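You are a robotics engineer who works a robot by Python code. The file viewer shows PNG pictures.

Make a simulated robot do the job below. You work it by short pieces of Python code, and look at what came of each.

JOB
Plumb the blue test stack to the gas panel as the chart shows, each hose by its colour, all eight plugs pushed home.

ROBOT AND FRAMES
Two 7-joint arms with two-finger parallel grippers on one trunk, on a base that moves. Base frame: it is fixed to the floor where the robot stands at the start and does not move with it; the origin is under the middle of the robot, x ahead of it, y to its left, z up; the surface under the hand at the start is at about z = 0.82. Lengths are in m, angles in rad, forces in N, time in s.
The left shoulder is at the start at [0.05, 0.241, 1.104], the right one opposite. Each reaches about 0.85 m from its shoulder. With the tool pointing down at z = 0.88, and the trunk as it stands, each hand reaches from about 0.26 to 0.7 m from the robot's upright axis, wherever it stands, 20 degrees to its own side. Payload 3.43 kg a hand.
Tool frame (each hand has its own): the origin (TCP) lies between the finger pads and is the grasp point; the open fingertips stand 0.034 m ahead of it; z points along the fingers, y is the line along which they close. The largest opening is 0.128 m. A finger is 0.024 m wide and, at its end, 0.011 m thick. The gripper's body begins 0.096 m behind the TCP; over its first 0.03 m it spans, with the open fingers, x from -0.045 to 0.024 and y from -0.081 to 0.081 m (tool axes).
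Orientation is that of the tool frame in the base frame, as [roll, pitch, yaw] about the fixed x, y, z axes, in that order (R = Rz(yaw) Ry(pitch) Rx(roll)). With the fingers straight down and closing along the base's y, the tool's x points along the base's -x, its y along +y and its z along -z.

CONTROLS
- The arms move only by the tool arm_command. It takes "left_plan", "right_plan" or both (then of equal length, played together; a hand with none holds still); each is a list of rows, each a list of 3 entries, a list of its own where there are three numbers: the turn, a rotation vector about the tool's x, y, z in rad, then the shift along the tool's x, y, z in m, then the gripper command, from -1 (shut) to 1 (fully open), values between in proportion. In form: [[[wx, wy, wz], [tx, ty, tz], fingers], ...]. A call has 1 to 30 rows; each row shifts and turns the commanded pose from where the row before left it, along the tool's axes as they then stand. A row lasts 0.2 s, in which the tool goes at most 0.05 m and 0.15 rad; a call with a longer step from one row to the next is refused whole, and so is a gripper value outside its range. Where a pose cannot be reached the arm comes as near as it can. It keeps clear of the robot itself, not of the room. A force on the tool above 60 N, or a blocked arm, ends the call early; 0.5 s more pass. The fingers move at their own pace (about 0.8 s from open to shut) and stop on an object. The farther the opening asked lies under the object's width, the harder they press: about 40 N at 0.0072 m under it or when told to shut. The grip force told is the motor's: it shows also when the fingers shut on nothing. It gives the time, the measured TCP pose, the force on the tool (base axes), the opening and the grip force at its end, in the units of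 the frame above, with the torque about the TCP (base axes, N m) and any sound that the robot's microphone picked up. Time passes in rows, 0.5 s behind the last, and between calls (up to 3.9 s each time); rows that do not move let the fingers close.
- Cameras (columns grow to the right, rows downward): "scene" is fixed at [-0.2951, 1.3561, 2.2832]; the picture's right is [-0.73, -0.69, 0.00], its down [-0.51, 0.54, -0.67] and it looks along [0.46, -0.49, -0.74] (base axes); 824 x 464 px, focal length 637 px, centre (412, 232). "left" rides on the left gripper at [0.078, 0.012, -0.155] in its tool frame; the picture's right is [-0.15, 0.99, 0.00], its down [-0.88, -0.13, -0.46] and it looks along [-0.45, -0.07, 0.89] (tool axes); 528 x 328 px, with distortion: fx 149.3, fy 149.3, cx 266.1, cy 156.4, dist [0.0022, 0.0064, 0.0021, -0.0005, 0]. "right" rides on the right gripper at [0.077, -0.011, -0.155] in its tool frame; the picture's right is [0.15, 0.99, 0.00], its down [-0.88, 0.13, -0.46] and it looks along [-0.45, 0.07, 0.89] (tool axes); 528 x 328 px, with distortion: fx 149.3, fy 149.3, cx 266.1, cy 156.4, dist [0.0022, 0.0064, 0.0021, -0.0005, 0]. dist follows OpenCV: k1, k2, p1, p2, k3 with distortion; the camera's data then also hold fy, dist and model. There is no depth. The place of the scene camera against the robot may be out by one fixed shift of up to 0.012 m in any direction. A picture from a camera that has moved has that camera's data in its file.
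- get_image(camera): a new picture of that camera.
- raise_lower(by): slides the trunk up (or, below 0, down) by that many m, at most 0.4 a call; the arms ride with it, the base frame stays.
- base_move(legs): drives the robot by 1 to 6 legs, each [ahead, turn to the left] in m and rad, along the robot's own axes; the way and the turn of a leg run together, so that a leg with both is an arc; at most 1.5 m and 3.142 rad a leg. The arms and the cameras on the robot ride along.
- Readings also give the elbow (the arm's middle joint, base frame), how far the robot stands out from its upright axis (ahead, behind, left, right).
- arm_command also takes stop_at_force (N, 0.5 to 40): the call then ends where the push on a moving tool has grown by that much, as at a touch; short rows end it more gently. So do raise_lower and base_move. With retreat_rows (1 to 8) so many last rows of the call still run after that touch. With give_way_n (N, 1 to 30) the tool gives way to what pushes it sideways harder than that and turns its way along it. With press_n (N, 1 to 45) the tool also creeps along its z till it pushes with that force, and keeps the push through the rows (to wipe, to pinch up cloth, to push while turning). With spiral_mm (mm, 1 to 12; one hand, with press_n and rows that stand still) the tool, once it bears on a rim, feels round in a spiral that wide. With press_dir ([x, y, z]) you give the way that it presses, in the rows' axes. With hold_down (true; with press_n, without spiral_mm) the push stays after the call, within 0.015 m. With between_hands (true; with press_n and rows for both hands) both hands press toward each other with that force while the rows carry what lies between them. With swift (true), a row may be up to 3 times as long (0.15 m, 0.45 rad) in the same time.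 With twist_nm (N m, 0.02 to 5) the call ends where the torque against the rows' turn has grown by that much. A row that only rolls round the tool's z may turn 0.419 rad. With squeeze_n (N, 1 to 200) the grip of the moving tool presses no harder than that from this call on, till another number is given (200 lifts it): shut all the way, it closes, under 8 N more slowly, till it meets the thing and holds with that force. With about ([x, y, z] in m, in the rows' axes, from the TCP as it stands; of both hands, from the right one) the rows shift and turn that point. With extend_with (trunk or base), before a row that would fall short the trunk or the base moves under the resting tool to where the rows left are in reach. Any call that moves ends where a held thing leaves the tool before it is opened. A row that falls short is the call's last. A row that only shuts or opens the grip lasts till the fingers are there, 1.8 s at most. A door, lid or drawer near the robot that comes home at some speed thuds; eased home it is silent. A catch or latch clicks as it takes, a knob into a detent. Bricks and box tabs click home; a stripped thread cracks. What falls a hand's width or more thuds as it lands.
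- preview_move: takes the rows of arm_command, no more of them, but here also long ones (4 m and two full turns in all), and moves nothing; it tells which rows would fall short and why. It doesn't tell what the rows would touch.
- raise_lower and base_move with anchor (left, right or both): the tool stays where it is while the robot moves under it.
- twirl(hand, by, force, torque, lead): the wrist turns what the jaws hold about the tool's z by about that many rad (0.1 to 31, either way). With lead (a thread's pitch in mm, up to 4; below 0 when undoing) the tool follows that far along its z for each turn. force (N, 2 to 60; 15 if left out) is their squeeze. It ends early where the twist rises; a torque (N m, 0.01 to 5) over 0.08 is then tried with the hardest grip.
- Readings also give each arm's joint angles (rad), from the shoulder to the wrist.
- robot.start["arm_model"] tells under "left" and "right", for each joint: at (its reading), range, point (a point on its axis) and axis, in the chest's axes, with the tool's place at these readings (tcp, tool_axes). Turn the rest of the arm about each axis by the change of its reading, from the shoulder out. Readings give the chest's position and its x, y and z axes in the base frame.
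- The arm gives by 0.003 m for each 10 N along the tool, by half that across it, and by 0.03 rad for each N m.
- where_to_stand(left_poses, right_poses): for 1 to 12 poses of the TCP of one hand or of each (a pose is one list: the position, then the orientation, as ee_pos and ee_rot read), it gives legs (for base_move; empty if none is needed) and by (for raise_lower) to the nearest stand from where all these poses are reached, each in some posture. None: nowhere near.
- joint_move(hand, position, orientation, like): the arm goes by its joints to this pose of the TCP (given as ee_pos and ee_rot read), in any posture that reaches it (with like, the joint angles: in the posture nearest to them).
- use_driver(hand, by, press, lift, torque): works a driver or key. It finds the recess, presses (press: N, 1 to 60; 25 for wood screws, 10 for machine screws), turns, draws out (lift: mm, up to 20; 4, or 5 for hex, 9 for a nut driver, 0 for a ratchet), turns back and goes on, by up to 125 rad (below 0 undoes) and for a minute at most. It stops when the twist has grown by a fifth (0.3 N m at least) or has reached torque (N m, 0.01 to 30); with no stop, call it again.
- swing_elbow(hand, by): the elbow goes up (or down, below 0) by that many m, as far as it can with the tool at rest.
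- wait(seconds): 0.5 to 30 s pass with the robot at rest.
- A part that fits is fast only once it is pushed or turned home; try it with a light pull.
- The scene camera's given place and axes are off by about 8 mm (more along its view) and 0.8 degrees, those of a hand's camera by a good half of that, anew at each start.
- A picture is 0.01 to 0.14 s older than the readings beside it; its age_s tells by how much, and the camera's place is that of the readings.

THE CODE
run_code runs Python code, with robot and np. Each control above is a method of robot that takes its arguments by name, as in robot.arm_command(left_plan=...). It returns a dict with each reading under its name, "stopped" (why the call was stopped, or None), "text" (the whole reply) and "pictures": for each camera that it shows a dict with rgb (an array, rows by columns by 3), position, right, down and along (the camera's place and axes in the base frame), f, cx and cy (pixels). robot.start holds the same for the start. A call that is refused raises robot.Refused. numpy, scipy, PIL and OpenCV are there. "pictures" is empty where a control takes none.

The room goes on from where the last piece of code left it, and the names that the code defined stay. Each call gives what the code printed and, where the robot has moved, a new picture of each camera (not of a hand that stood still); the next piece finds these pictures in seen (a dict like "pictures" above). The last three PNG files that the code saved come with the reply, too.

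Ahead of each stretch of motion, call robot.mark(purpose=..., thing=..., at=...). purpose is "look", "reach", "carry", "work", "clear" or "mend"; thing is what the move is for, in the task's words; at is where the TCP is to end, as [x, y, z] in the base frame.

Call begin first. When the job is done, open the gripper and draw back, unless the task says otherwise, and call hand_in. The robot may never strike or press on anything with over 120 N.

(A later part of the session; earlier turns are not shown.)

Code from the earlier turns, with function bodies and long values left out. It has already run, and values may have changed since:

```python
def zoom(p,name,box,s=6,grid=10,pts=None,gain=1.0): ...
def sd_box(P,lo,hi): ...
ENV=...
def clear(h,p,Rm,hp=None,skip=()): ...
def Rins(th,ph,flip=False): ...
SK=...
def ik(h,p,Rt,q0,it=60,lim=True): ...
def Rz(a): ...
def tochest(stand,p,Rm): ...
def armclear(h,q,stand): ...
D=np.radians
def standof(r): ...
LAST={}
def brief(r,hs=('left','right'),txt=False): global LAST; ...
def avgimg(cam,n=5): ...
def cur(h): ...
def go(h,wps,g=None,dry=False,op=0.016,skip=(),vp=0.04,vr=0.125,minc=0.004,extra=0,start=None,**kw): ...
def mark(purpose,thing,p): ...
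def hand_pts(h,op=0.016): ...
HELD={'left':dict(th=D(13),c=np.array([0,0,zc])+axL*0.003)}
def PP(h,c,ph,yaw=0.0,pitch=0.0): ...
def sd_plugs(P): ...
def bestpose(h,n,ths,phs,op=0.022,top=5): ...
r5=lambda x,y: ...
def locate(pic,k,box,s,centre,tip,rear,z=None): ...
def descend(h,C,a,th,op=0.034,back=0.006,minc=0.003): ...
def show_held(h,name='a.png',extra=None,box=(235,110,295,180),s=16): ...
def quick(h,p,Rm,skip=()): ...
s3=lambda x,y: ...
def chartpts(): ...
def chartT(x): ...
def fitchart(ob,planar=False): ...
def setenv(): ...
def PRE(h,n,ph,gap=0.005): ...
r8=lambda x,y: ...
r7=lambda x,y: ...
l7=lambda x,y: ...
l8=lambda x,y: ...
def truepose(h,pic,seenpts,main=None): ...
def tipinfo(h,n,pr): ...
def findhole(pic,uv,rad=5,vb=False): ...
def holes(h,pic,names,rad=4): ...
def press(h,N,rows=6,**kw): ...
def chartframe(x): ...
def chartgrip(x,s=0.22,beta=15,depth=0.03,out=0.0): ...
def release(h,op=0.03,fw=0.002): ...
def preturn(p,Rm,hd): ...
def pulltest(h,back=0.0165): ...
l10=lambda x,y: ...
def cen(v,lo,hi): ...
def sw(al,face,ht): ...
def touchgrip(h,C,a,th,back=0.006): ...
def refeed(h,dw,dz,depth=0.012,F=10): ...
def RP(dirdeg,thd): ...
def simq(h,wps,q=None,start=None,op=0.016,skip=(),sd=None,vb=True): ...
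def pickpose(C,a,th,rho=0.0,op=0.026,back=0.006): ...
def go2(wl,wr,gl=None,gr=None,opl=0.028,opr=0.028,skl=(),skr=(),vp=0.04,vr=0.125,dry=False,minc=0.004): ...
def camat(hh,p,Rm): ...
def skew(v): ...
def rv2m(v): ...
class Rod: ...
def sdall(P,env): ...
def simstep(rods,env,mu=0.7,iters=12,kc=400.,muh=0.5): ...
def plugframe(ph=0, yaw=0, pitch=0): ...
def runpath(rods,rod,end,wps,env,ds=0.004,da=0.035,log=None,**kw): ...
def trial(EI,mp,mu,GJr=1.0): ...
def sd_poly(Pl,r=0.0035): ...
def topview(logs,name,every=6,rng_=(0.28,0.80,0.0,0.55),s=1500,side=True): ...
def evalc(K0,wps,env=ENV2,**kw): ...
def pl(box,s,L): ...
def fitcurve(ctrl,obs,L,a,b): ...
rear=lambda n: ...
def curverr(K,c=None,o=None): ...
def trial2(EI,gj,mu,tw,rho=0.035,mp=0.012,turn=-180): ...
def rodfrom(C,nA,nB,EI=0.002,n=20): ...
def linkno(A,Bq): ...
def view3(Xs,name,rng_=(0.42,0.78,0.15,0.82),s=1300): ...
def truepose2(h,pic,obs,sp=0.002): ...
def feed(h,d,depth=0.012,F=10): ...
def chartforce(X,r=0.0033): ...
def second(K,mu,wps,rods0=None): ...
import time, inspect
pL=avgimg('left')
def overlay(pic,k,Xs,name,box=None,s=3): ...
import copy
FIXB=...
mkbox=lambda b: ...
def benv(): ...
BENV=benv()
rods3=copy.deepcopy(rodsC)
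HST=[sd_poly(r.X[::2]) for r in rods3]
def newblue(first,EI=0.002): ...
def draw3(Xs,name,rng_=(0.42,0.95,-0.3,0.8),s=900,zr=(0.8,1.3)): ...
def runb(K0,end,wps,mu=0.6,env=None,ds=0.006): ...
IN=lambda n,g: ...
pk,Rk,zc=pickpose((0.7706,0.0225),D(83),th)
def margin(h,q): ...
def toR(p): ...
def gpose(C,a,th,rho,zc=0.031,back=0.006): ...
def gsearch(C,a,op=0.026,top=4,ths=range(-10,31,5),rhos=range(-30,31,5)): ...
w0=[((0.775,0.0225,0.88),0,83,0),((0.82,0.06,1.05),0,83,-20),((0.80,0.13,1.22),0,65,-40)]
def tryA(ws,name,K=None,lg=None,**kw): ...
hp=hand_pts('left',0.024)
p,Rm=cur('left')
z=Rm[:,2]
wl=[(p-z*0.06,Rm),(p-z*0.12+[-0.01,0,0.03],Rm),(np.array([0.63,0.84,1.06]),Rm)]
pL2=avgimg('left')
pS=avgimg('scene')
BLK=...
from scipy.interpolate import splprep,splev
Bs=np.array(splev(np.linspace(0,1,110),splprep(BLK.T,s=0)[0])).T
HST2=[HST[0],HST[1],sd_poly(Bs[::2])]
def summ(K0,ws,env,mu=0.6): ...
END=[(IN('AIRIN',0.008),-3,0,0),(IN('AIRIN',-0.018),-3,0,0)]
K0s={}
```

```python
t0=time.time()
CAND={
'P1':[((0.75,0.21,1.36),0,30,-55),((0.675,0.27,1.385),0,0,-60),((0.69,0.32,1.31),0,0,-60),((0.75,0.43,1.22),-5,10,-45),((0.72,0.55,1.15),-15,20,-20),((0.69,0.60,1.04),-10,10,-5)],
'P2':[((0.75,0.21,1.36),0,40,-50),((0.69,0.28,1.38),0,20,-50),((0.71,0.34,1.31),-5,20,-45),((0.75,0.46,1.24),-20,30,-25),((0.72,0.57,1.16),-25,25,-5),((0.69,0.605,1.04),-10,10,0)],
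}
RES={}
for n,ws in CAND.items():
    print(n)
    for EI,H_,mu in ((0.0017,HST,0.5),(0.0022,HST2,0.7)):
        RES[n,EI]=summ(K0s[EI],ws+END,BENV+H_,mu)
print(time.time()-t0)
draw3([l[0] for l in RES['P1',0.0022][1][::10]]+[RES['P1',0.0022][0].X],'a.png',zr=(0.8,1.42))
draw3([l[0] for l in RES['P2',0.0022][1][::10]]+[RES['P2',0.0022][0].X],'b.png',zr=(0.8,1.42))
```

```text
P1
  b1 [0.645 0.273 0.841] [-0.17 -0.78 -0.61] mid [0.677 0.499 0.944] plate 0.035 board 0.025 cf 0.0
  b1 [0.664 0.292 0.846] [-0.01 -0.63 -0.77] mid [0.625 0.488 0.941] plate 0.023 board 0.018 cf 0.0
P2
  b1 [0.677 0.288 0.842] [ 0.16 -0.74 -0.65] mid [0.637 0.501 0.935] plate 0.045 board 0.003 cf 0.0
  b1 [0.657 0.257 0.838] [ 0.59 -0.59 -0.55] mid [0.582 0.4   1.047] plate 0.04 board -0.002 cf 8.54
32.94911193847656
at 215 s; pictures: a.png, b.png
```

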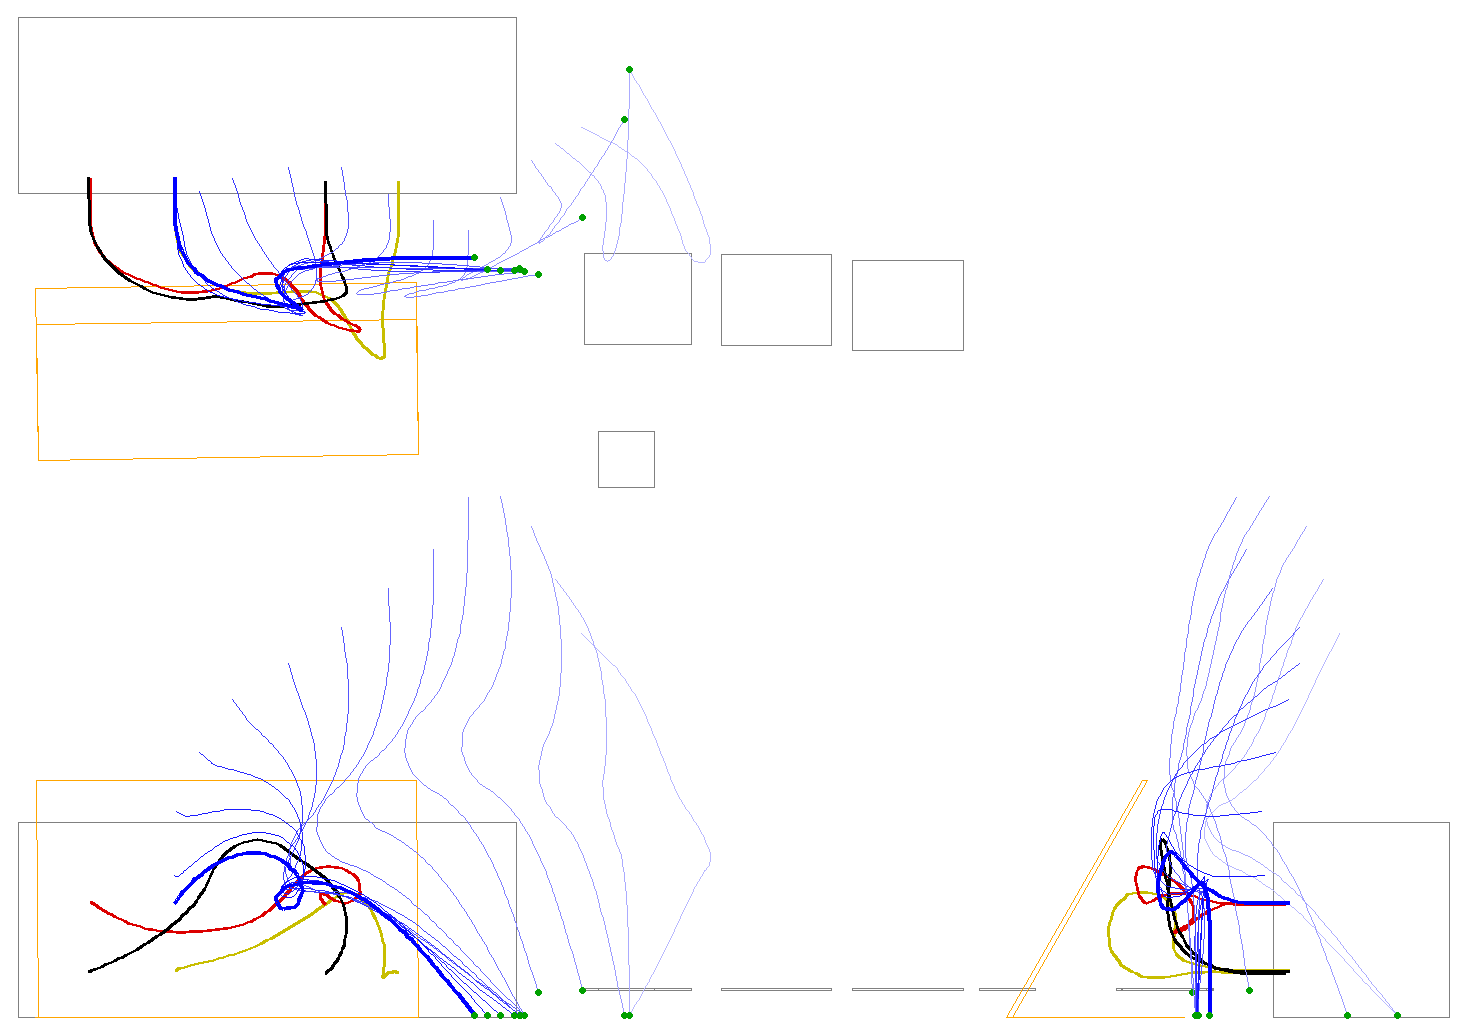

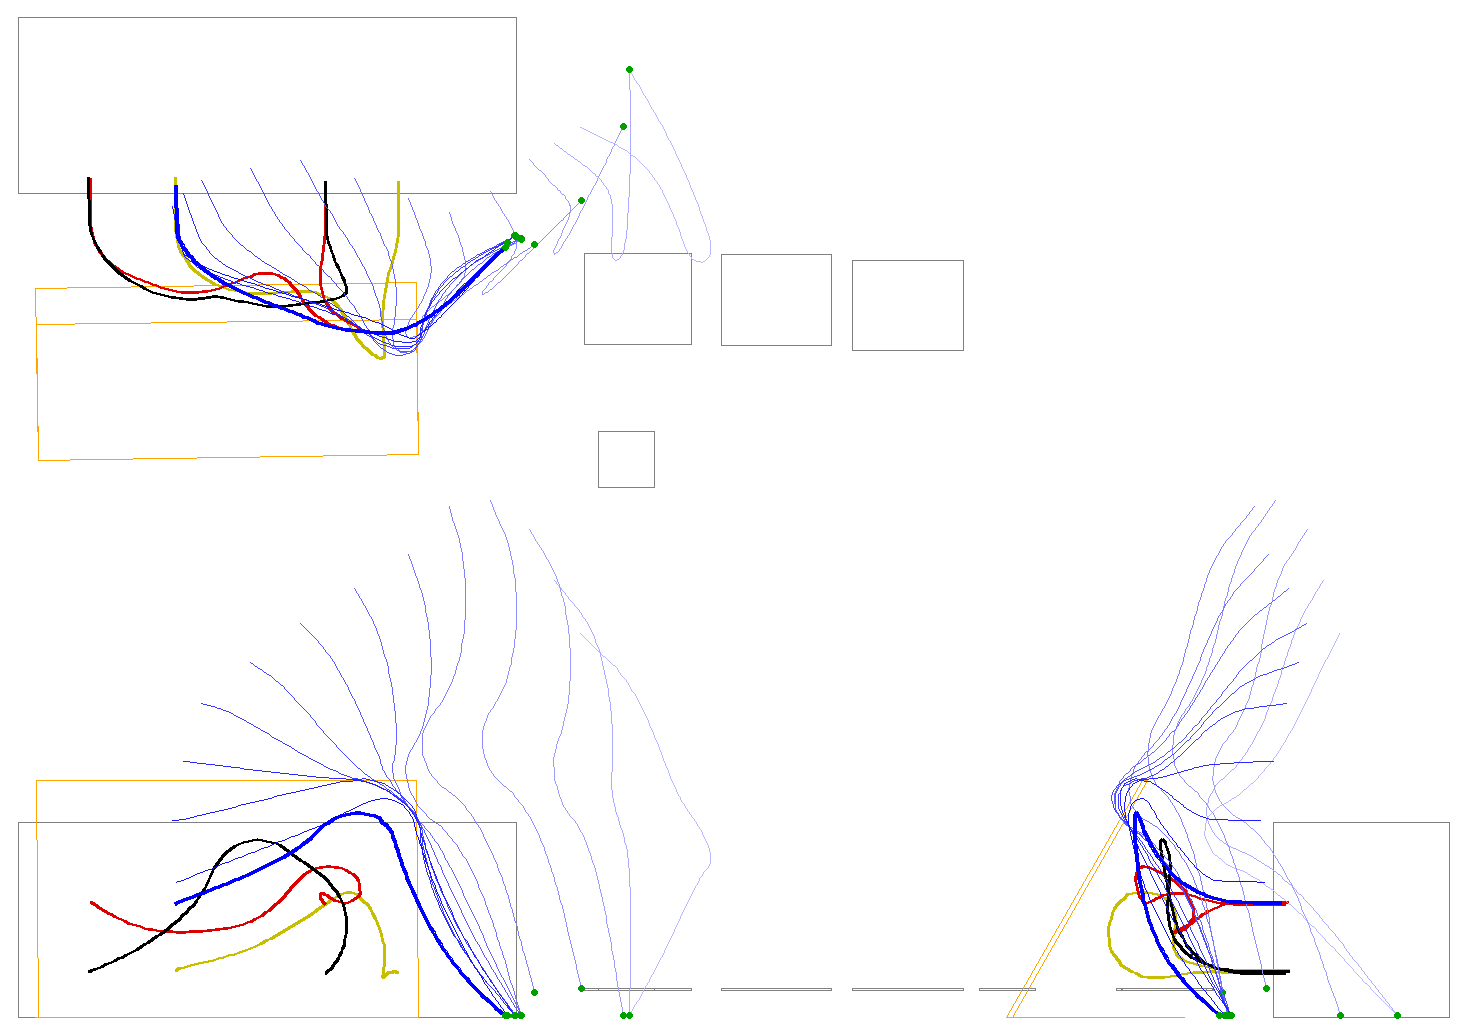

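```python
def arcend(s,turn):
    sd=standof(LAST); ch=s*np.sinc(turn/2/np.pi); a=sd[2]+turn/2
    return (sd[0]+ch*np.cos(a),sd[1]+ch*np.sin(a),sd[2]+turn,sd[3])
def prestand(p,Rm,sn):
    sd=standof(LAST); M=Rz(sd[2]-sn[2]); return M@(np.array(p)-[sn[0],sn[1],sn[3]])+[sd[0],sd[1],sd[3]],M@Rm
P1=w0+CAND['P1']+END
wps=[(pk+[0,0,0.055],Rk),(pk,Rk)]+[PP('right',w[0],*w[1:]) for w in P1]
for s_,tn in ((-0.045,D(60)),(-0.045,D(66))):
    sn=arcend(s_,tn); print('stand',np.round(sn,3),np.degrees(sn[2]))
    q=np.array(LAST['right_joint angles']); p0,R0=cur('right')
    for f in np.linspace(0.05,1,20):
        q,e=ik('right',*tochest(arcend(s_*f,tn*f),p0,R0),q)
    print('after turn',np.round(q,2),e)
    simq('right',wps,start=(p0,R0),q=q,op=0.016,skip=[('fing','table'),('fing','socks'),('fing','house')],sd=sn)
```

```text
stand [0.087 0.366 0.976 1.191] 55.93199965457115
after turn [-1.01  0.57  1.82  1.29  2.04 -2.01 -1.42] 1.4081843617072722e-05
[0.769 0.012 0.909] hand (0.069, 'fing', 'fixture') arm (0.141, 'wall') err 0.0 q [-1.15  1.01  1.4   1.08  1.46 -1.62 -1.5 ] el [0.47 0.01 1.13]
[0.769 0.012 0.854] hand (0.075, 'fing', 'fixture') arm (0.141, 'wall') err 0.0 q [-1.06  1.    1.22  1.03  1.47 -1.5  -1.54] el [0.47 0.01 1.11]
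[0.774 0.012 0.908] hand (0.082, 'fing', 'fixture') arm (0.136, 'wall') err 0.0 q [-1.15  1.03  1.39  1.05  1.47 -1.61 -1.51] el [0.47 0.01 1.13]
[0.818 0.041 1.072] hand (0.068, 'body', 'wall') arm (0.108, 'wall') err 0.0104 q [-1.15  1.37  2.08  0.55  1.26 -2.01 -1.66] el [0.54 0.06 1.18]
[0.789 0.106 1.234] hand (0.078, 'body', 'wall') arm (0.128, 'wall') err 0.017 q [-1.15  1.24  2.34  1.08  1.63 -2.01 -0.84] el [0.51 0.03 1.17]
[0.725 0.196 1.367] hand (0.137, 'fing', 'pchart') arm (0.224, 'wall') err 0.0001 q [-1.14  1.27  2.55  1.84  1.43 -1.86  0.18] el [0.52 0.04 1.17]
[0.646 0.27  1.389] hand (0.167, 'fing', 'pchart') arm (0.22, 'chart') err 0.0722 q [-1.15  1.32  2.57  2.37  1.15 -2.01  0.77] el [0.53 0.05 1.18]
[0.661 0.32  1.314] hand (0.138, 'fing', 'gusR') arm (0.227, 'chart') err 0.0913 q [-1.15  1.26  2.57  2.51  1.33 -2.01  0.94] el [0.51 0.03 1.17]
[0.724 0.423 1.232] hand (0.068, 'fing', 'pchart') arm (0.149, 'gusR') err 0.0293 q [-1.15  1.6   1.86  2.25  1.05 -1.84  1.19] el [0.58 0.12 1.21]
[0.704 0.537 1.171] hand (0.055, 'fing', 'pchart') arm (0.089, 'gusR') err 0.0 q [-1.15  1.8   1.69  1.89  1.45 -1.59  1.14] el [0.61 0.17 1.23]
[0.678 0.593 1.066] hand (0.037, 'fing', 'pchart') arm (0.083, 'gusR') err 0.0 q [-1.15  2.05  1.35  1.74  1.55 -1.48  1.44] el [0.62 0.24 1.25]
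[0.685 0.604 0.974] hand (0.022, 'cam', 'chart') arm (0.082, 'gusR') err 0.0001 q [-1.15  2.23  1.01  1.57  1.65 -1.3   1.58] el [0.62 0.3  1.26]
[0.711 0.604 0.974] hand (0.018, 'cam', 'chart') arm (0.091, 'gusR') err 0.0 q [-1.15  2.25  0.98  1.47  1.68 -1.28  1.49] el [0.61 0.3  1.27]
stand [0.088 0.364 1.081 1.191] 61.931999654571165
after turn [-1.13  0.47  1.85  1.2   2.09 -2.01 -1.51] 2.38814663394049e-05
[0.769 0.012 0.909] hand (0.069, 'fing', 'fixture') arm (0.141, 'wall') err 0.0001 q [-1.15  0.89  1.52  1.05  1.38 -1.68 -1.57] el [0.47 0.03 1.12]
[0.769 0.012 0.854] hand (0.075, 'fing', 'fixture') arm (0.141, 'wall') err 0.0 q [-1.05  0.88  1.37  0.99  1.36 -1.57 -1.61] el [0.47 0.04 1.1 ]
[0.774 0.012 0.908] hand (0.082, 'fing', 'fixture') arm (0.136, 'wall') err 0.0 q [-1.15  0.91  1.51  1.02  1.38 -1.67 -1.58] el [0.48 0.03 1.12]
[0.818 0.041 1.072] hand (0.068, 'body', 'wall') arm (0.112, 'wall') err 0.0275 q [-1.15  1.19  2.14  0.67  1.22 -2.01 -1.65] el [0.54 0.07 1.16]
[0.789 0.106 1.234] hand (0.078, 'body', 'wall') arm (0.138, 'wall') err 0.0341 q [-1.15  1.08  2.4   1.14  1.62 -2.01 -0.85] el [0.51 0.05 1.15]
[0.725 0.196 1.367] hand (0.137, 'fing', 'pchart') arm (0.19, 'chart') err 0.0115 q [-0.98  1.25  2.57  1.85  1.33 -2.01  0.11] el [0.55 0.08 1.16]
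[0.646 0.27  1.389] hand (0.167, 'fing', 'pchart') arm (0.192, 'chart') err 0.0721 q [-1.15  1.19  2.57  2.4   1.1  -2.01  0.74] el [0.53 0.07 1.16]
[0.661 0.32  1.314] hand (0.138, 'fing', 'gusR') arm (0.206, 'chart') err 0.0739 q [-1.15  1.13  2.57  2.51  1.28 -2.01  0.89] el [0.52 0.06 1.16]
[0.724 0.423 1.232] hand (0.068, 'fing', 'pchart') arm (0.146, 'gusR') err 0.0344 q [-1.15  1.45  1.94  2.3   1.07 -1.9   1.14] el [0.59 0.13 1.19]
[0.704 0.537 1.171] hand (0.055, 'fing', 'pchart') arm (0.086, 'gusR') err 0.0 q [-1.15  1.65  1.75  1.97  1.45 -1.66  1.13] el [0.61 0.18 1.21]
[0.678 0.593 1.066] hand (0.037, 'fing', 'pchart') arm (0.085, 'gusR') err 0.0 q [-1.15  1.87  1.39  1.84  1.51 -1.55  1.46] el [0.63 0.25 1.23]
[0.685 0.604 0.974] hand (0.022, 'cam', 'chart') arm (0.085, 'gusR') err 0.0 q [-1.15  2.03  1.07  1.68  1.56 -1.38  1.62] el [0.63 0.29 1.24]
[0.711 0.604 0.974] hand (0.018, 'cam', 'chart') arm (0.097, 'pchart') err 0.0 q [-1.15  2.04  1.05  1.59  1.58 -1.36  1.54] el [0.63 0.3  1.25]
at 215 s; pictures: none, as the robot has not moved
```

```python
for tn in (D(26),D(34)):
    sn=arcend(0,tn); print('stand',np.round(sn,3),np.degrees(sn[2]))
    q=np.array(LAST['right_joint angles']); p0,R0=cur('right')
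    for f in np.linspace(0.05,1,20):
        q,e=ik('right',*tochest(arcend(0,tn*f),p0,R0),q)
    print('after turn',np.round(q,2),e)
    simq('right',wps[:10],start=(p0,R0),q=q,op=0.016,skip=[('fing','table'),('fing','socks'),('fing','house')],sd=sn)
```

```text
stand [0.125 0.384 0.383 1.191] 21.931999654571158
after turn [-0.46  1.02  0.98  1.51  2.06 -1.75 -1.25] 3.025283419076298e-06
[0.769 0.012 0.909] hand (0.069, 'fing', 'fixture') arm (0.141, 'wall') err 0.0002 q [-0.97  2.06  0.28  1.06  2.43 -1.1  -1.51] el [ 0.49 -0.02  1.26]
[0.769 0.012 0.854] hand (0.075, 'fing', 'fixture') arm (0.141, 'wall') err 0.0001 q [-1.15  2.12  0.27  1.    2.59 -0.98 -1.61] el [ 0.51 -0.    1.24]
[0.774 0.012 0.908] hand (0.082, 'fing', 'fixture') arm (0.136, 'wall') err 0.0 q [-0.98  2.12  0.21  1.03  2.54 -1.08 -1.56] el [ 0.5  -0.01  1.27]
[0.818 0.041 1.072] hand (0.068, 'body', 'wall') arm (0.102, 'wall') err 0.0001 q [-1.09  2.22  0.46  0.42  2.85 -1.65 -1.72] el [0.52 0.02 1.26]
[0.789 0.106 1.234] hand (0.078, 'body', 'wall') arm (0.119, 'wall') err 0.0001 q [-0.29  2.02  0.32  1.07  2.72 -1.34 -1.09] el [ 0.42 -0.06  1.32]
[0.725 0.196 1.367] hand (0.137, 'fing', 'pchart') arm (0.224, 'wall') err 0.0002 q [ 0.4   2.36 -0.05  1.84  2.37 -0.61  0.03] el [ 0.28 -0.05  1.4 ]
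[0.646 0.27  1.389] hand (0.167, 'fing', 'pchart') arm (0.32, 'fixture') err 0.0001 q [ 0.27  2.57  0.51  2.11  1.63 -1.1   1.39] el [0.27 0.01 1.45]
[0.661 0.32  1.314] hand (0.138, 'fing', 'gusR') arm (0.264, 'gusR') err 0.0 q [-0.03  2.57  0.68  2.23  1.37 -1.21  1.73] el [0.34 0.04 1.46]
[0.724 0.423 1.232] hand (0.068, 'fing', 'pchart') arm (0.154, 'gusR') err 0.0 q [-0.5   2.57  0.85  1.94  1.38 -1.01  1.53] el [0.45 0.09 1.42]
[0.704 0.537 1.171] hand (0.055, 'fing', 'pchart') arm (0.087, 'gusR') err 0.0191 q [-1.15  2.57  1.53  1.58  1.6  -1.22  1.07] el [0.55 0.13 1.3 ]
stand [0.125 0.384 0.522 1.191] 29.93199965457116
after turn [-0.59  0.88  1.28  1.52  2.01 -1.88 -1.24] 3.0265360705629368e-06
[0.769 0.012 0.909] hand (0.069, 'fing', 'fixture') arm (0.138, 'fixture') err 0.0001 q [-0.69  1.63  0.44  1.17  1.89 -1.32 -1.34] el [ 0.47 -0.05  1.2 ]
[0.769 0.012 0.854] hand (0.075, 'fing', 'fixture') arm (0.141, 'wall') err 0.0001 q [-0.93  1.73  0.38  1.12  2.12 -1.09 -1.44] el [ 0.49 -0.04  1.21]
[0.774 0.012 0.908] hand (0.082, 'fing', 'fixture') arm (0.136, 'wall') err 0.0 q [-0.7   1.67  0.39  1.15  1.95 -1.28 -1.37] el [ 0.48 -0.05  1.21]
[0.818 0.041 1.072] hand (0.068, 'body', 'wall') arm (0.102, 'wall') err 0.0001 q [-0.78  1.9   0.57  0.66  2.42 -1.63 -1.6 ] el [ 0.51 -0.01  1.26]
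[0.789 0.106 1.234] hand (0.078, 'body', 'wall') arm (0.119, 'wall') err 0.0 q [-0.06  1.65  0.66  1.16  2.11 -1.6  -0.82] el [ 0.46 -0.06  1.23]
[0.725 0.196 1.367] hand (0.137, 'fing', 'pchart') arm (0.224, 'wall') err 0.0002 q [ 0.17  1.62  0.85  1.89  1.56 -1.45  0.36] el [ 0.45 -0.06  1.22]
[0.646 0.27  1.389] hand (0.167, 'fing', 'pchart') arm (0.3, 'fixture') err 0.0001 q [ 0.1   2.17  0.87  2.18  1.43 -1.63  1.33] el [ 0.41 -0.02  1.38]
[0.661 0.32  1.314] hand (0.138, 'fing', 'gusR') arm (0.264, 'gusR') err 0.0 q [-0.08  2.28  0.82  2.32  1.3  -1.55  1.64] el [0.43 0.02 1.4 ]
[0.724 0.423 1.232] hand (0.068, 'fing', 'pchart') arm (0.154, 'gusR') err 0.0 q [-0.44  2.36  0.84  2.06  1.33 -1.17  1.53] el [0.49 0.07 1.39]
[0.704 0.537 1.171] hand (0.055, 'fing', 'pchart') arm (0.091, 'gusR') err 0.0 q [-0.77  2.52  1.03  1.65  1.86 -1.03  1.08] el [0.54 0.15 1.37]
at 215 s; pictures: none, as the robot has not moved
```

```python
t0=time.time()
SENV=BENV
w0=[((0.775,0.0225,0.88),0,83,0),((0.80,0.07,1.05),0,80,-20),((0.79,0.15,1.22),0,60,-40)]
for EI in (0.0017,0.0022): K0s[EI]=summ(newblue('b2',EI),w0,BENV)[0]
CAND['P3']=[((0.745,0.23,1.36),0,20,-55),((0.68,0.265,1.375),0,-5,-60),((0.70,0.30,1.30),0,-5,-60),((0.75,0.40,1.20),0,5,-45),((0.725,0.53,1.12),-10,20,-20),((0.69,0.60,1.03),-5,10,-5)]
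for EI,H_,mu in ((0.0017,HST2,0.5),(0.0022,HST,0.7)):
    RES['P3',EI]=summ(K0s[EI],CAND['P3']+END,BENV+H_,mu)
print(time.time()-t0)
draw3([l[0] for l in RES['P3',0.0017][1][::10]]+[RES['P3',0.0017][0].X],'a.png',zr=(0.8,1.42))
draw3([l[0] for l in RES['P3',0.0022][1][::10]]+[RES['P3',0.0022][0].X],'b.png',zr=(0.8,1.42))
```

```text
b1 [0.865 0.069 0.837] [ 0.87 -0.   -0.5 ] mid [0.645 0.09  0.998] plate 0.021 board 0.251 cf 0.0
  b1 [0.863 0.081 0.84 ] [ 0.79  0.14 -0.6 ] mid [0.645 0.066 1.004] plate 0.027 board 0.267 cf 0.0
  b1 [0.652 0.289 0.843] [-0.09 -0.73 -0.67] mid [0.654 0.504 0.949] plate 0.04 board 0.025 cf 0.0
  b1 [0.628 0.251 0.846] [-0.11 -0.61 -0.79] mid [0.663 0.449 0.933] plate 0.025 board 0.017 cf 0.0
19.290531873703003
at 215 s; pictures: a.png, b.png
```

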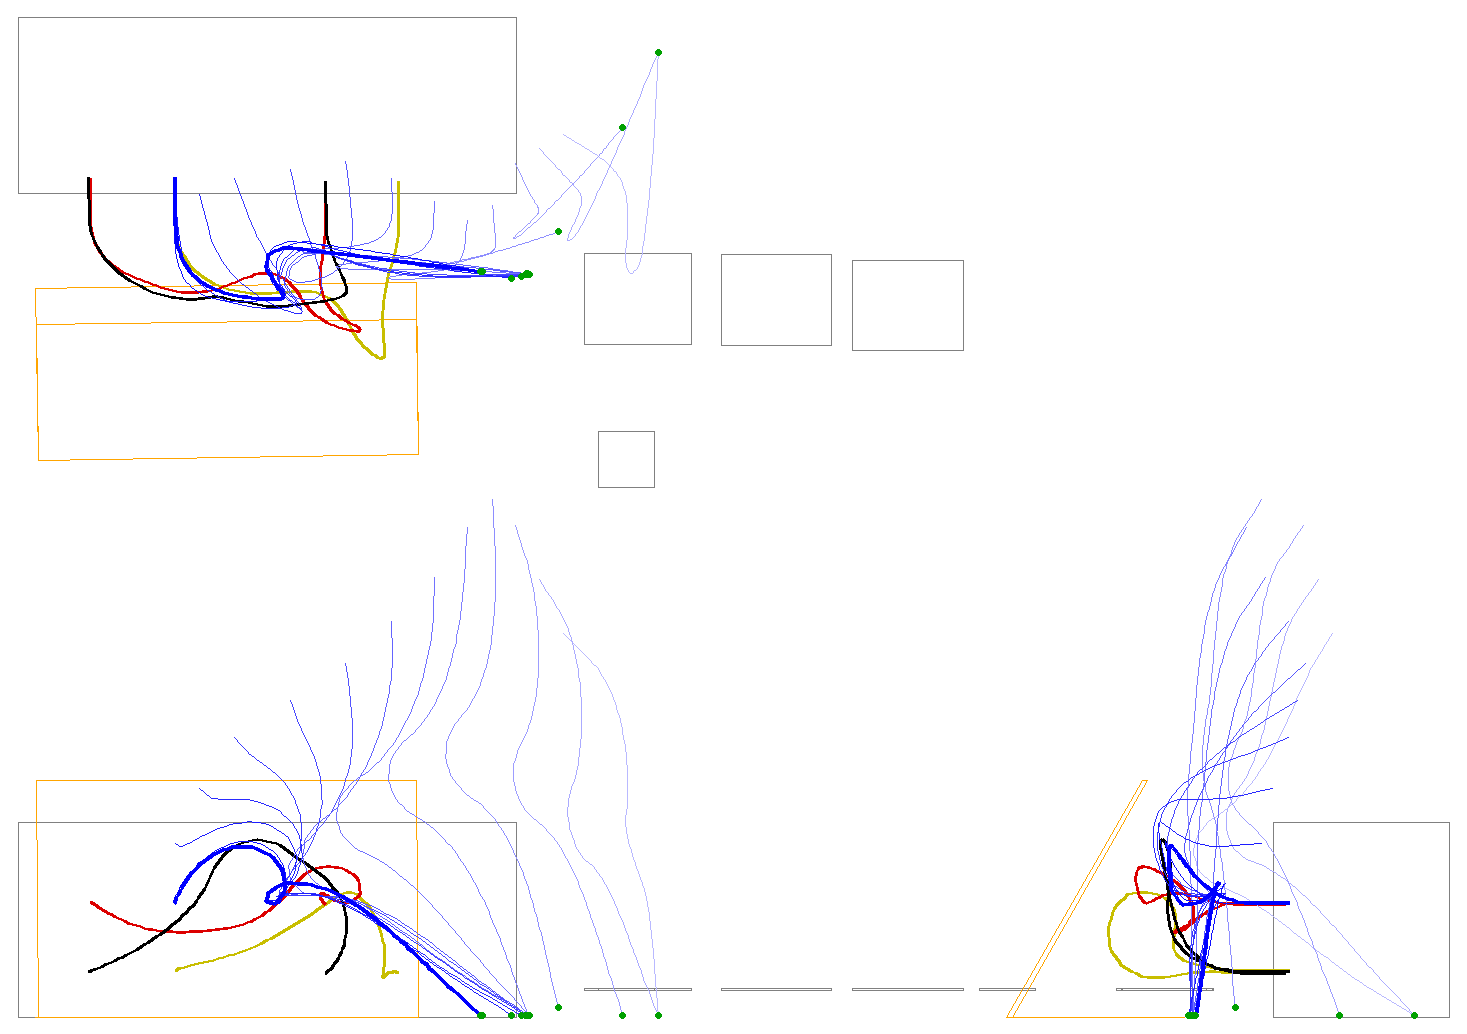

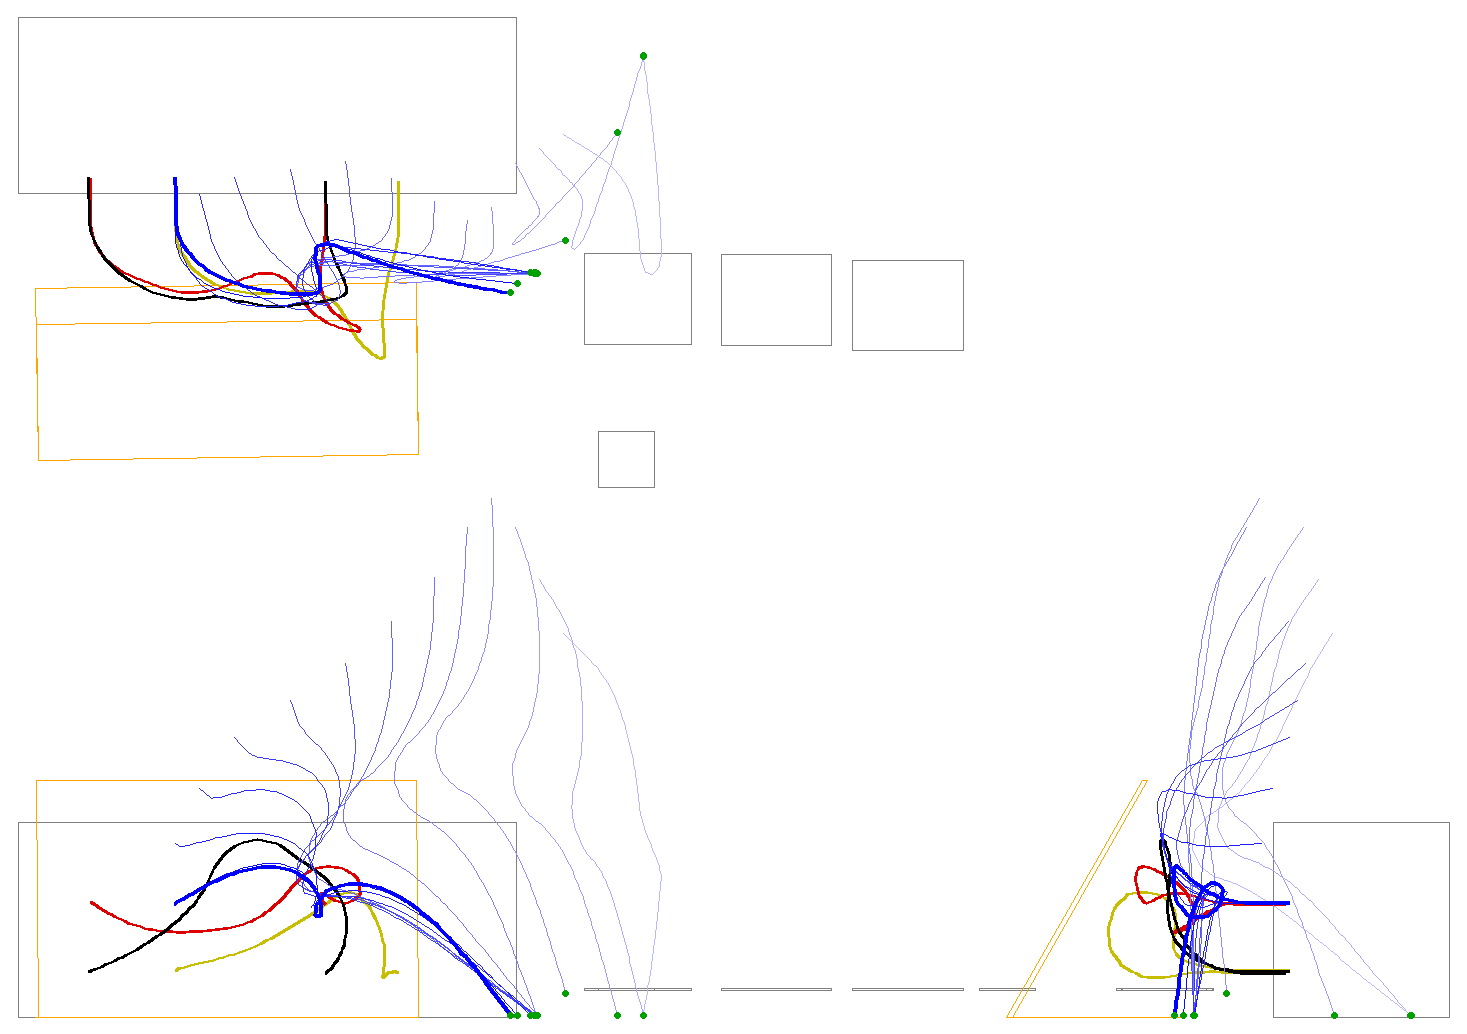

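```python
t0=time.time()
def phase2(K,phi,mu=0.6,rods0=None):
    c=K.X[-3]; x=K.R[-1][:,0]; a=np.degrees(np.arctan2(x[1],x[0])); pt=-np.degrees(np.arcsin(x[2])); print('grip',np.round(c,3),round(a),round(pt))
    ws=[(c+[0,-0.01,0.04],0,a,pt*0.8),((0.675,0.255,0.93),phi*0.5,-40,12),(IN('AIR',0.008),phi,0,0),(IN('AIR',-0.018),phi,0,0)]
    return second(K,mu,ws,rods0=rods0 or rods3)
for phi in (-20,-55):
    rr,lg,ends=phase2(RES['P3',0.0017][0],phi); print(time.time()-t0)
    draw3([l[3] for l in lg[::8]]+[rr[3].X],'a.png' if phi==-20 else 'b.png',rng_=(0.42,0.8,0.1,0.8),s=1300,zr=(0.8,1.15))
```

```text
grip [0.652 0.289 0.843] -97 42
[0.65 0.28 0.88] F [-0.1 -0.1 -0. ] max 3.4 chart [-0.3  0.4 -0.1] max 0.5
[0.68 0.26 0.93] F [ 0.1  0.6 -0. ] max 0.8 chart [-0.8  0.2 -0.2] max 0.8
[0.69 0.28 0.95] F [ 0.2  0.6 -0.1] max 0.6 chart [-0.7  0.1 -0.2] max 0.7
[0.72 0.28 0.95] F [-0.   0.6 -0.1] max 0.6 chart [-0.7  0.1 -0.2] max 0.7
11.26965045928955
grip [0.652 0.289 0.843] -97 42
[0.65 0.28 0.88] F [-0.1 -0.1 -0. ] max 3.4 chart [-0.3  0.4 -0.1] max 0.5
[0.68 0.26 0.93] F [0.1 0.5 0.1] max 0.8 chart [-0.7  0.2 -0.2] max 0.8
[0.69 0.28 0.95] F [ 0.1  0.5 -0.1] max 0.6 chart [-0.6  0.1 -0.2] max 0.8
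[0.72 0.28 0.95] F [-0.1  0.7 -0.1] max 0.7 chart [-0.7  0.1 -0.2] max 0.7
25.415321588516235
at 215 s; pictures: a.png, b.png
```

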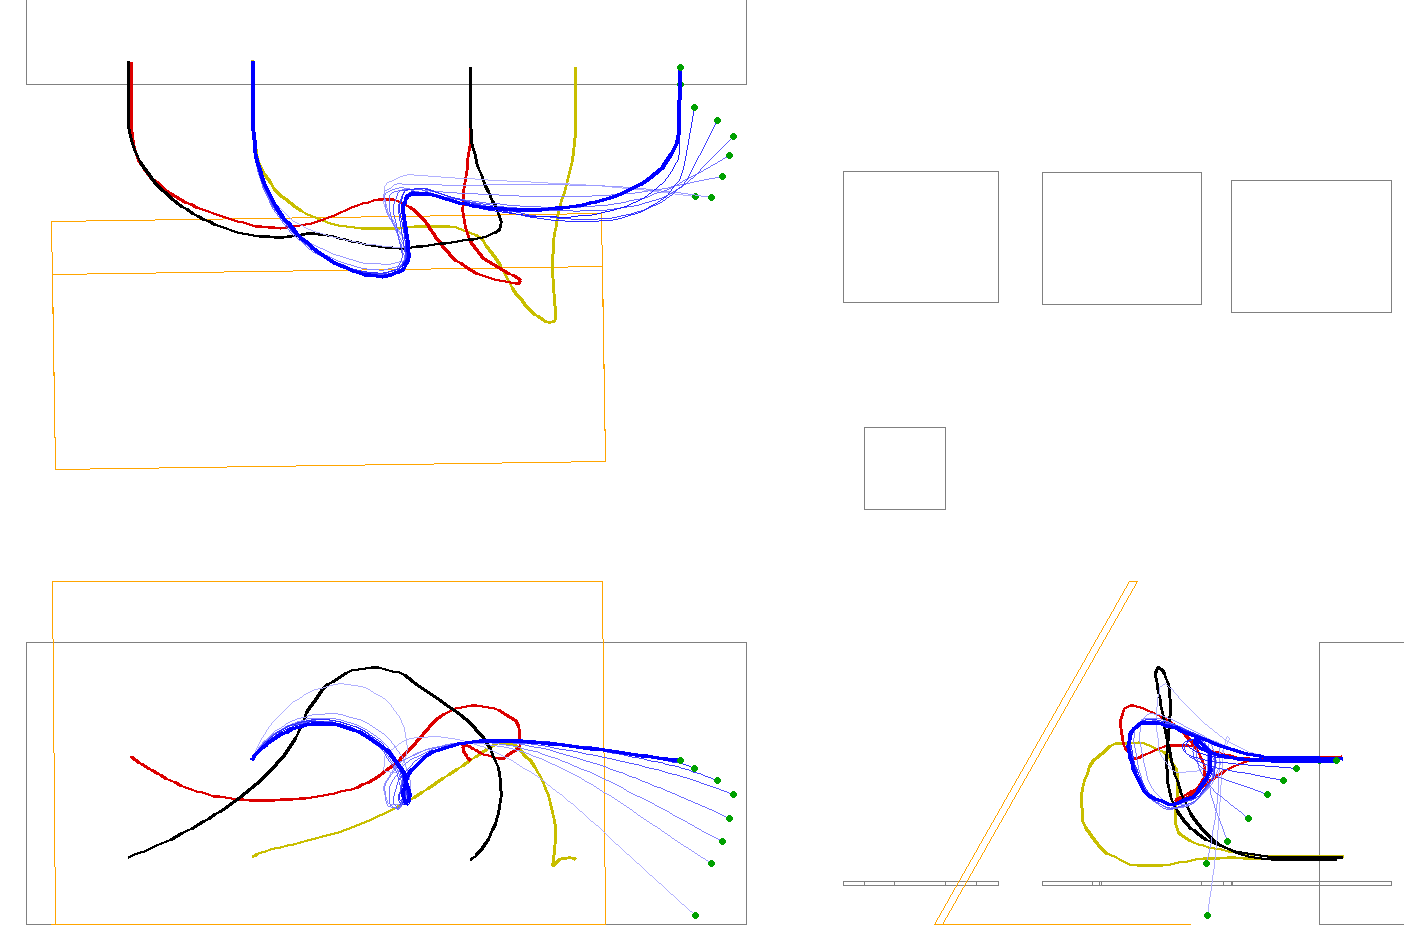

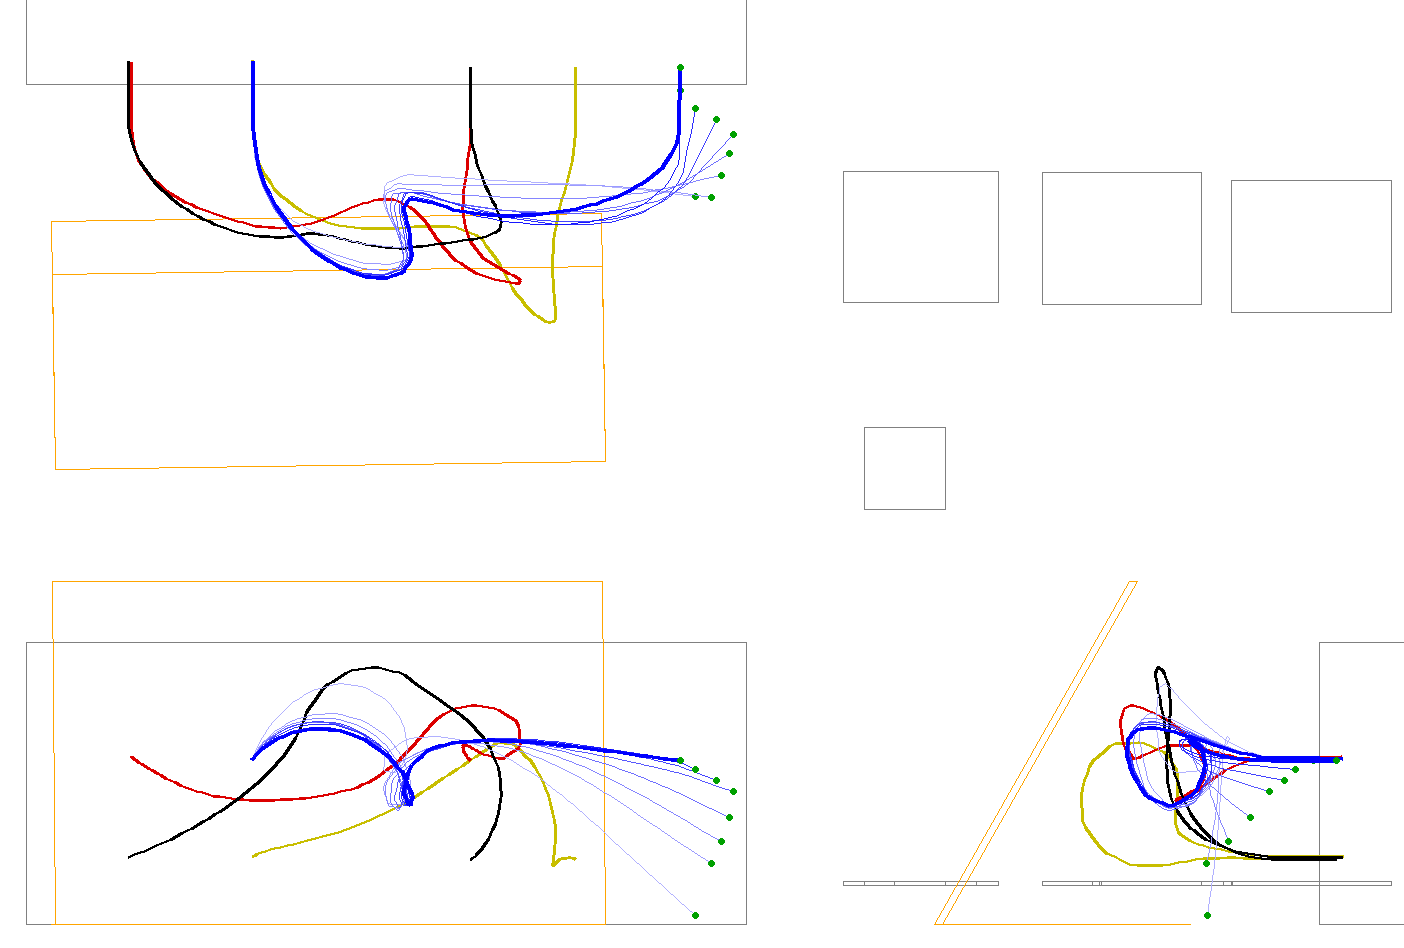

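```python
P3=w0+CAND['P3']+END
HELD['right']=dict(th=D(10),c=np.array([0,0,zc])+np.array([-np.cos(D(10)),0,np.sin(D(10))])*0.006)
wps=[(pk+[0,0,0.055],Rk),(pk,Rk)]+[PP('right',w[0],*w[1:]) for w in P3]
s_,tn=-0.035,D(38); sn=arcend(s_,tn); print('stand',np.round(sn,3),np.degrees(sn[2]))
q=np.array(LAST['right_joint angles']); p0,R0=cur('right')
for f in np.linspace(0.05,1,20): q,e=ik('right',*tochest(arcend(s_*f,tn*f),p0,R0),q)
sk=[('fing','table'),('fing','socks'),('fing','house')]
q=simq('right',wps[:9],start=(p0,R0),q=q,skip=sk,sd=sn)
for f in np.linspace(0.05,1,20): sn2=(sn[0],sn[1],sn[2]+D(23)*f,sn[3]); q,e=ik('right',*tochest(sn2,*wps[8]),q)
print('second turn',np.round(q,2),e,np.degrees(sn2[2]))
q=simq('right',wps[9:],start=wps[8],q=q,skip=sk,sd=sn2)
print('back to b1')
gp=gpose((0.652,0.28,0.843),(-0.09,-0.73,-0.67),15,0)
pi_,Ri=wps[-1]
wb=[(pi_-Ri[:,2]*0.06,Ri),(np.array([0.675,0.58,1.15]),Ri),(np.array([0.675,0.36,1.15]),Rz(D(-40))@Rins(D(10),D(-15))),(gp[0]-gp[1][:,2]*0.14,gp[1]),gp]
HELD['right']=dict(th=D(15),c=np.array([0,0,0.031])+np.array([-np.cos(D(15)),0,np.sin(D(15))])*0.006)
wb+=[PP('right',(0.675,0.255,0.93),-20,-40,12),PRE('right','AIR',-40,0.008),PRE('right','AIR',-40,-0.018)]
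q=simq('right',wb,start=wps[-1],q=q,skip=sk,sd=sn2,op=0.024)
# left arm riding along
pl,Rl=cur('left'); sd=standof(LAST); hp=hand_pts('left',0.024)
for f in (0,0.25,0.5,0.75,1):
    s2=arcend(s_*f,tn*f); M=Rz(s2[2]-sd[2]); p=M@(pl-[sd[0],sd[1],0])+[s2[0],s2[1],0]; print(np.round(p,2),clear('left',p,M@Rl,hp)[0],armclear('left',np.array(LAST['left_joint angles']),s2)[0])
```

```text
stand [0.092 0.376 0.592 1.191] 33.93199965457116
[0.769 0.012 0.909] hand (0.069, 'fing', 'fixture') arm (0.141, 'wall') err 0.0001 q [-0.73  1.65  0.43  1.03  1.96 -1.32 -1.41] el [ 0.47 -0.03  1.2 ]
[0.769 0.012 0.854] hand (0.075, 'fing', 'fixture') arm (0.141, 'wall') err 0.0001 q [-1.02  1.75  0.4   0.98  2.23 -1.11 -1.52] el [ 0.49 -0.01  1.21]
[0.774 0.012 0.908] hand (0.082, 'fing', 'fixture') arm (0.136, 'wall') err 0.0 q [-0.76  1.7   0.38  1.    2.04 -1.28 -1.44] el [ 0.48 -0.03  1.21]
[0.797 0.051 1.072] hand (0.091, 'body', 'wall') arm (0.129, 'wall') err 0.0001 q [-0.57  1.78  0.54  0.76  2.24 -1.62 -1.46] el [ 0.48 -0.02  1.24]
[0.777 0.127 1.234] hand (0.1, 'body', 'wall') arm (0.146, 'wall') err 0.0 q [ 0.01  1.54  0.75  1.26  1.9  -1.62 -0.64] el [ 0.45 -0.05  1.2 ]
[0.718 0.22  1.367] hand (0.124, 'fing', 'pchart') arm (0.251, 'wall') err 0.0001 q [ 0.09  1.7   0.87  1.95  1.37 -1.49  0.62] el [ 0.45 -0.05  1.25]
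[0.651 0.268 1.379] hand (0.166, 'fing', 'pchart') arm (0.314, 'fixture') err 0.0 q [ 0.    2.14  0.87  2.15  1.3  -1.74  1.37] el [0.42 0.   1.37]
[0.671 0.303 1.304] hand (0.137, 'body', 'gusR') arm (0.25, 'gusR') err 0.0 q [-0.16  2.17  0.79  2.28  1.16 -1.67  1.61] el [0.44 0.02 1.37]
[0.723 0.398 1.212] hand (0.062, 'fing', 'pchart') arm (0.148, 'gusR') err 0.0 q [-0.5   2.3   0.81  2.04  1.23 -1.35  1.58] el [0.49 0.08 1.38]
second turn [-0.21  1.54  0.89  2.33  0.98 -2.01  1.25] 0.00015646268337600212 56.931999654571165
[0.708 0.519 1.142] hand (0.037, 'fing', 'pchart') arm (0.083, 'gusR') err 0.0 q [-0.38  1.76  0.79  2.    1.49 -1.49  1.17] el [0.6  0.15 1.25]
[0.677 0.595 1.056] hand (0.03, 'fing', 'pchart') arm (0.079, 'gusR') err 0.0001 q [-0.74  2.18  0.76  1.76  1.74 -1.29  1.46] el [0.6  0.27 1.32]
[0.685 0.604 0.974] hand (0.022, 'cam', 'chart') arm (0.084, 'gusR') err 0.0 q [-0.95  2.26  0.72  1.64  1.76 -1.17  1.59] el [0.61 0.31 1.3 ]
[0.711 0.604 0.974] hand (0.018, 'cam', 'chart') arm (0.095, 'gusR') err 0.0 q [-0.98  2.26  0.73  1.55  1.78 -1.17  1.5 ] el [0.61 0.31 1.29]
back to b1
[0.701 0.601 1.033] hand (0.026, 'fing', 'pchart') arm (0.097, 'gusR') err 0.0 q [-0.86  2.25  0.76  1.57  1.83 -1.3   1.49] el [0.61 0.3  1.32]
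[0.675 0.58  1.15 ] hand (0.027, 'fing', 'pchart') arm (0.098, 'gusR') err 0.0 q [-0.63  2.26  0.82  1.56  1.94 -1.57  1.47] el [0.59 0.27 1.35]
[0.675 0.36  1.15 ] hand (0.069, 'fing', 'chart') arm (0.096, 'gusR') err 0.0002 q [ 0.95  1.89 -0.42  2.09  1.75 -1.78  2.02] el [0.54 0.07 1.26]
[0.643 0.206 0.999] hand (0.048, 'fing', 'chart') arm (0.12, 'gusR') err 0.0001 q [ 1.42  2.53 -1.51  2.01  2.08 -1.24  2.09] el [ 0.35 -0.02  1.23]
[0.651 0.27  0.875] hand (0.02, 'body', 'house') arm (0.081, 'house') err 0.0 q [ 1.48  2.3  -1.92  2.03  1.85 -0.85  2.21] el [ 0.42 -0.01  1.2 ]
[0.662 0.252 0.96 ] hand (0.019, 'body', 'house') arm (0.085, 'house') err 0.0 q [ 1.36  2.39 -1.54  2.28  1.54 -1.05  1.69] el [ 0.4  -0.01  1.24]
[0.677 0.257 0.968] hand (0.055, 'body', 'house') arm (0.131, 'chart') err 0.0 q [ 1.71  2.55 -1.74  2.07  1.94 -0.98  0.45] el [ 0.35 -0.02  1.15]
[0.703 0.257 0.968] hand (0.039, 'body', 'house') arm (0.138, 'house') err 0.0 q [ 1.72  2.48 -1.74  1.98  1.95 -0.99  0.44] el [ 0.37 -0.02  1.15]
[0.63 0.84 1.06] (0.05988411206740898, 'fing', 'chart') (0.234188693824873, 'chart')
[0.54 0.92 1.06] (0.11769398983660483, 'fing', 'chart') (0.282410226522143, 'vparts')
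[0.44 0.98 1.06] (0.14720397235349655, 'fing', 'vparts') (0.318591652633497, 'vplate')
[0.33 1.02 1.06] (0.17799331024256906, 'fing', 'vplate') (0.35493010908595146, 'vplate')
[0.21 1.05 1.06] (0.21699075494476955, 'fing', 'vplate') (0.4202886217901664, 'table')
at 215 s; pictures: none, as the robot has not moved
```

```python
mark('reach','blue hose plug',pk+[0,0,0.055])
r=robot.base_move(legs=[[-0.035,0.663]],anchor='right'); brief(r)
```

```text
| cut short: leg 1
t 218.4 stand [0.1119 0.3837 0.167  1.1949]
left p [0.4964 0.9468 1.0577] F [-0.1 -0.4 -1.3] M [0.02 0.03 0.04] w 0.024 g 0.2 q [ 1.32  1.46 -1.26  1.15  2.42 -1.46 -0.11] el [0.125 0.943 1.185]
right p [0.6254 0.0413 1.028 ] F [-0.3 -0.6  0.3] M [-0.03 -0.   -0.02] w 0.0236 g 0.0 q [ 0.29  1.23 -0.02  1.35  2.18 -1.57 -1.33] el [ 0.299 -0.125  1.102]
at 218 s; pictures: scene, left
```

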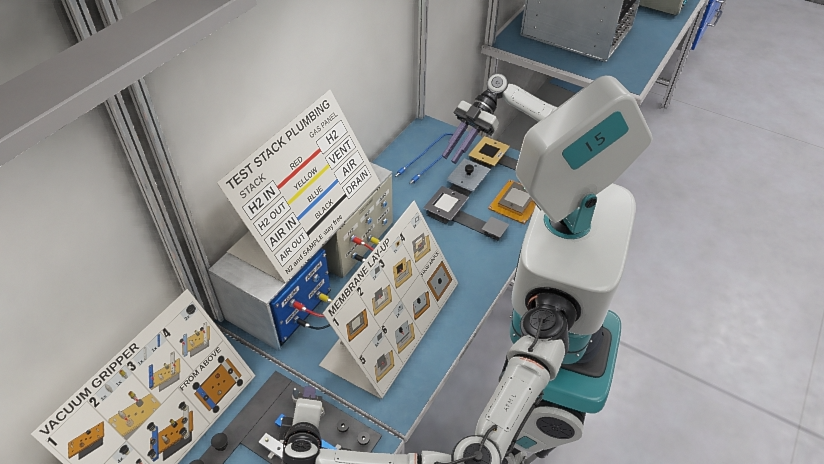

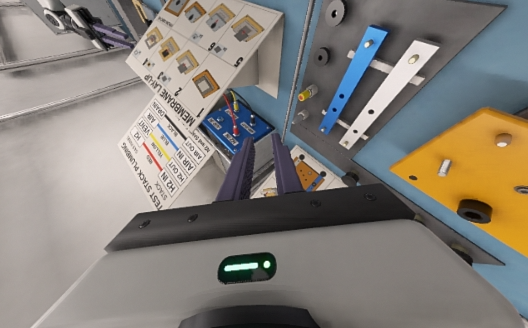

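```python
print(r['text']); print({k:v for k,v in r.items() if k not in ('text','pictures')}.keys())
```

```text
time_s: 218.4
left_ee_pos: [0.2881, 1.0295, 1.0577]
left_ee_rot: [-2.24, 0.208, -2.441]
left_contact_force: [0.0, -0.4, -1.3]
left_moment: [0.01, 0.03, 0.04]
left_gripper_width: 0.024
left_grasp_force: 0.2
left_joint angles: [1.325, 1.456, -1.258, 1.154, 2.423, -1.459, -0.113]
left_elbow: [-0.0741, 0.9479, 1.1846]
right_ee_pos: [0.603, 0.1708, 1.028]
right_ee_rot: [3.132, 1.015, -1.538]
right_contact_force: [-0.2, -0.7, 0.3]
right_moment: [-0.03, -0.01, -0.02]
right_gripper_width: 0.0236
right_grasp_force: 0.0
right_joint angles: [0.293, 1.23, -0.016, 1.351, 2.182, -1.573, -1.328]
right_elbow: [0.3182, -0.0602, 1.1016]
trunk travel left (down, up): [-0.366, 0.035]
robot x, y, heading: [0.0291, 0.3995, 0.377]
stands out: [0.496, 0.28, 0.714, 0.665]
chest position: [0.0295, 0.3986, 1.1949]
chest axes: [[0.9307, 0.3659, -0.0001], [-0.3659, 0.9307, 0.0001], [0.0001, 0.0, 1.0]]
cut short: leg 1
dict_keys(['stopped', 'time_s', 'left_ee_pos', 'left_ee_rot', 'left_contact_force', 'left_moment', 'left_gripper_width', 'left_grasp_force', 'left_joint angles', 'left_elbow', 'right_ee_pos', 'right_ee_rot', 'right_contact_force', 'right_moment', 'right_gripper_width', 'right_grasp_force', 'right_joint angles', 'right_elbow', 'trunk travel left (down, up)', 'robot x, y, heading', 'stands out', 'chest position', 'chest axes', 'cut short'])
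at 218 s; pictures: none, as the robot has not moved
```

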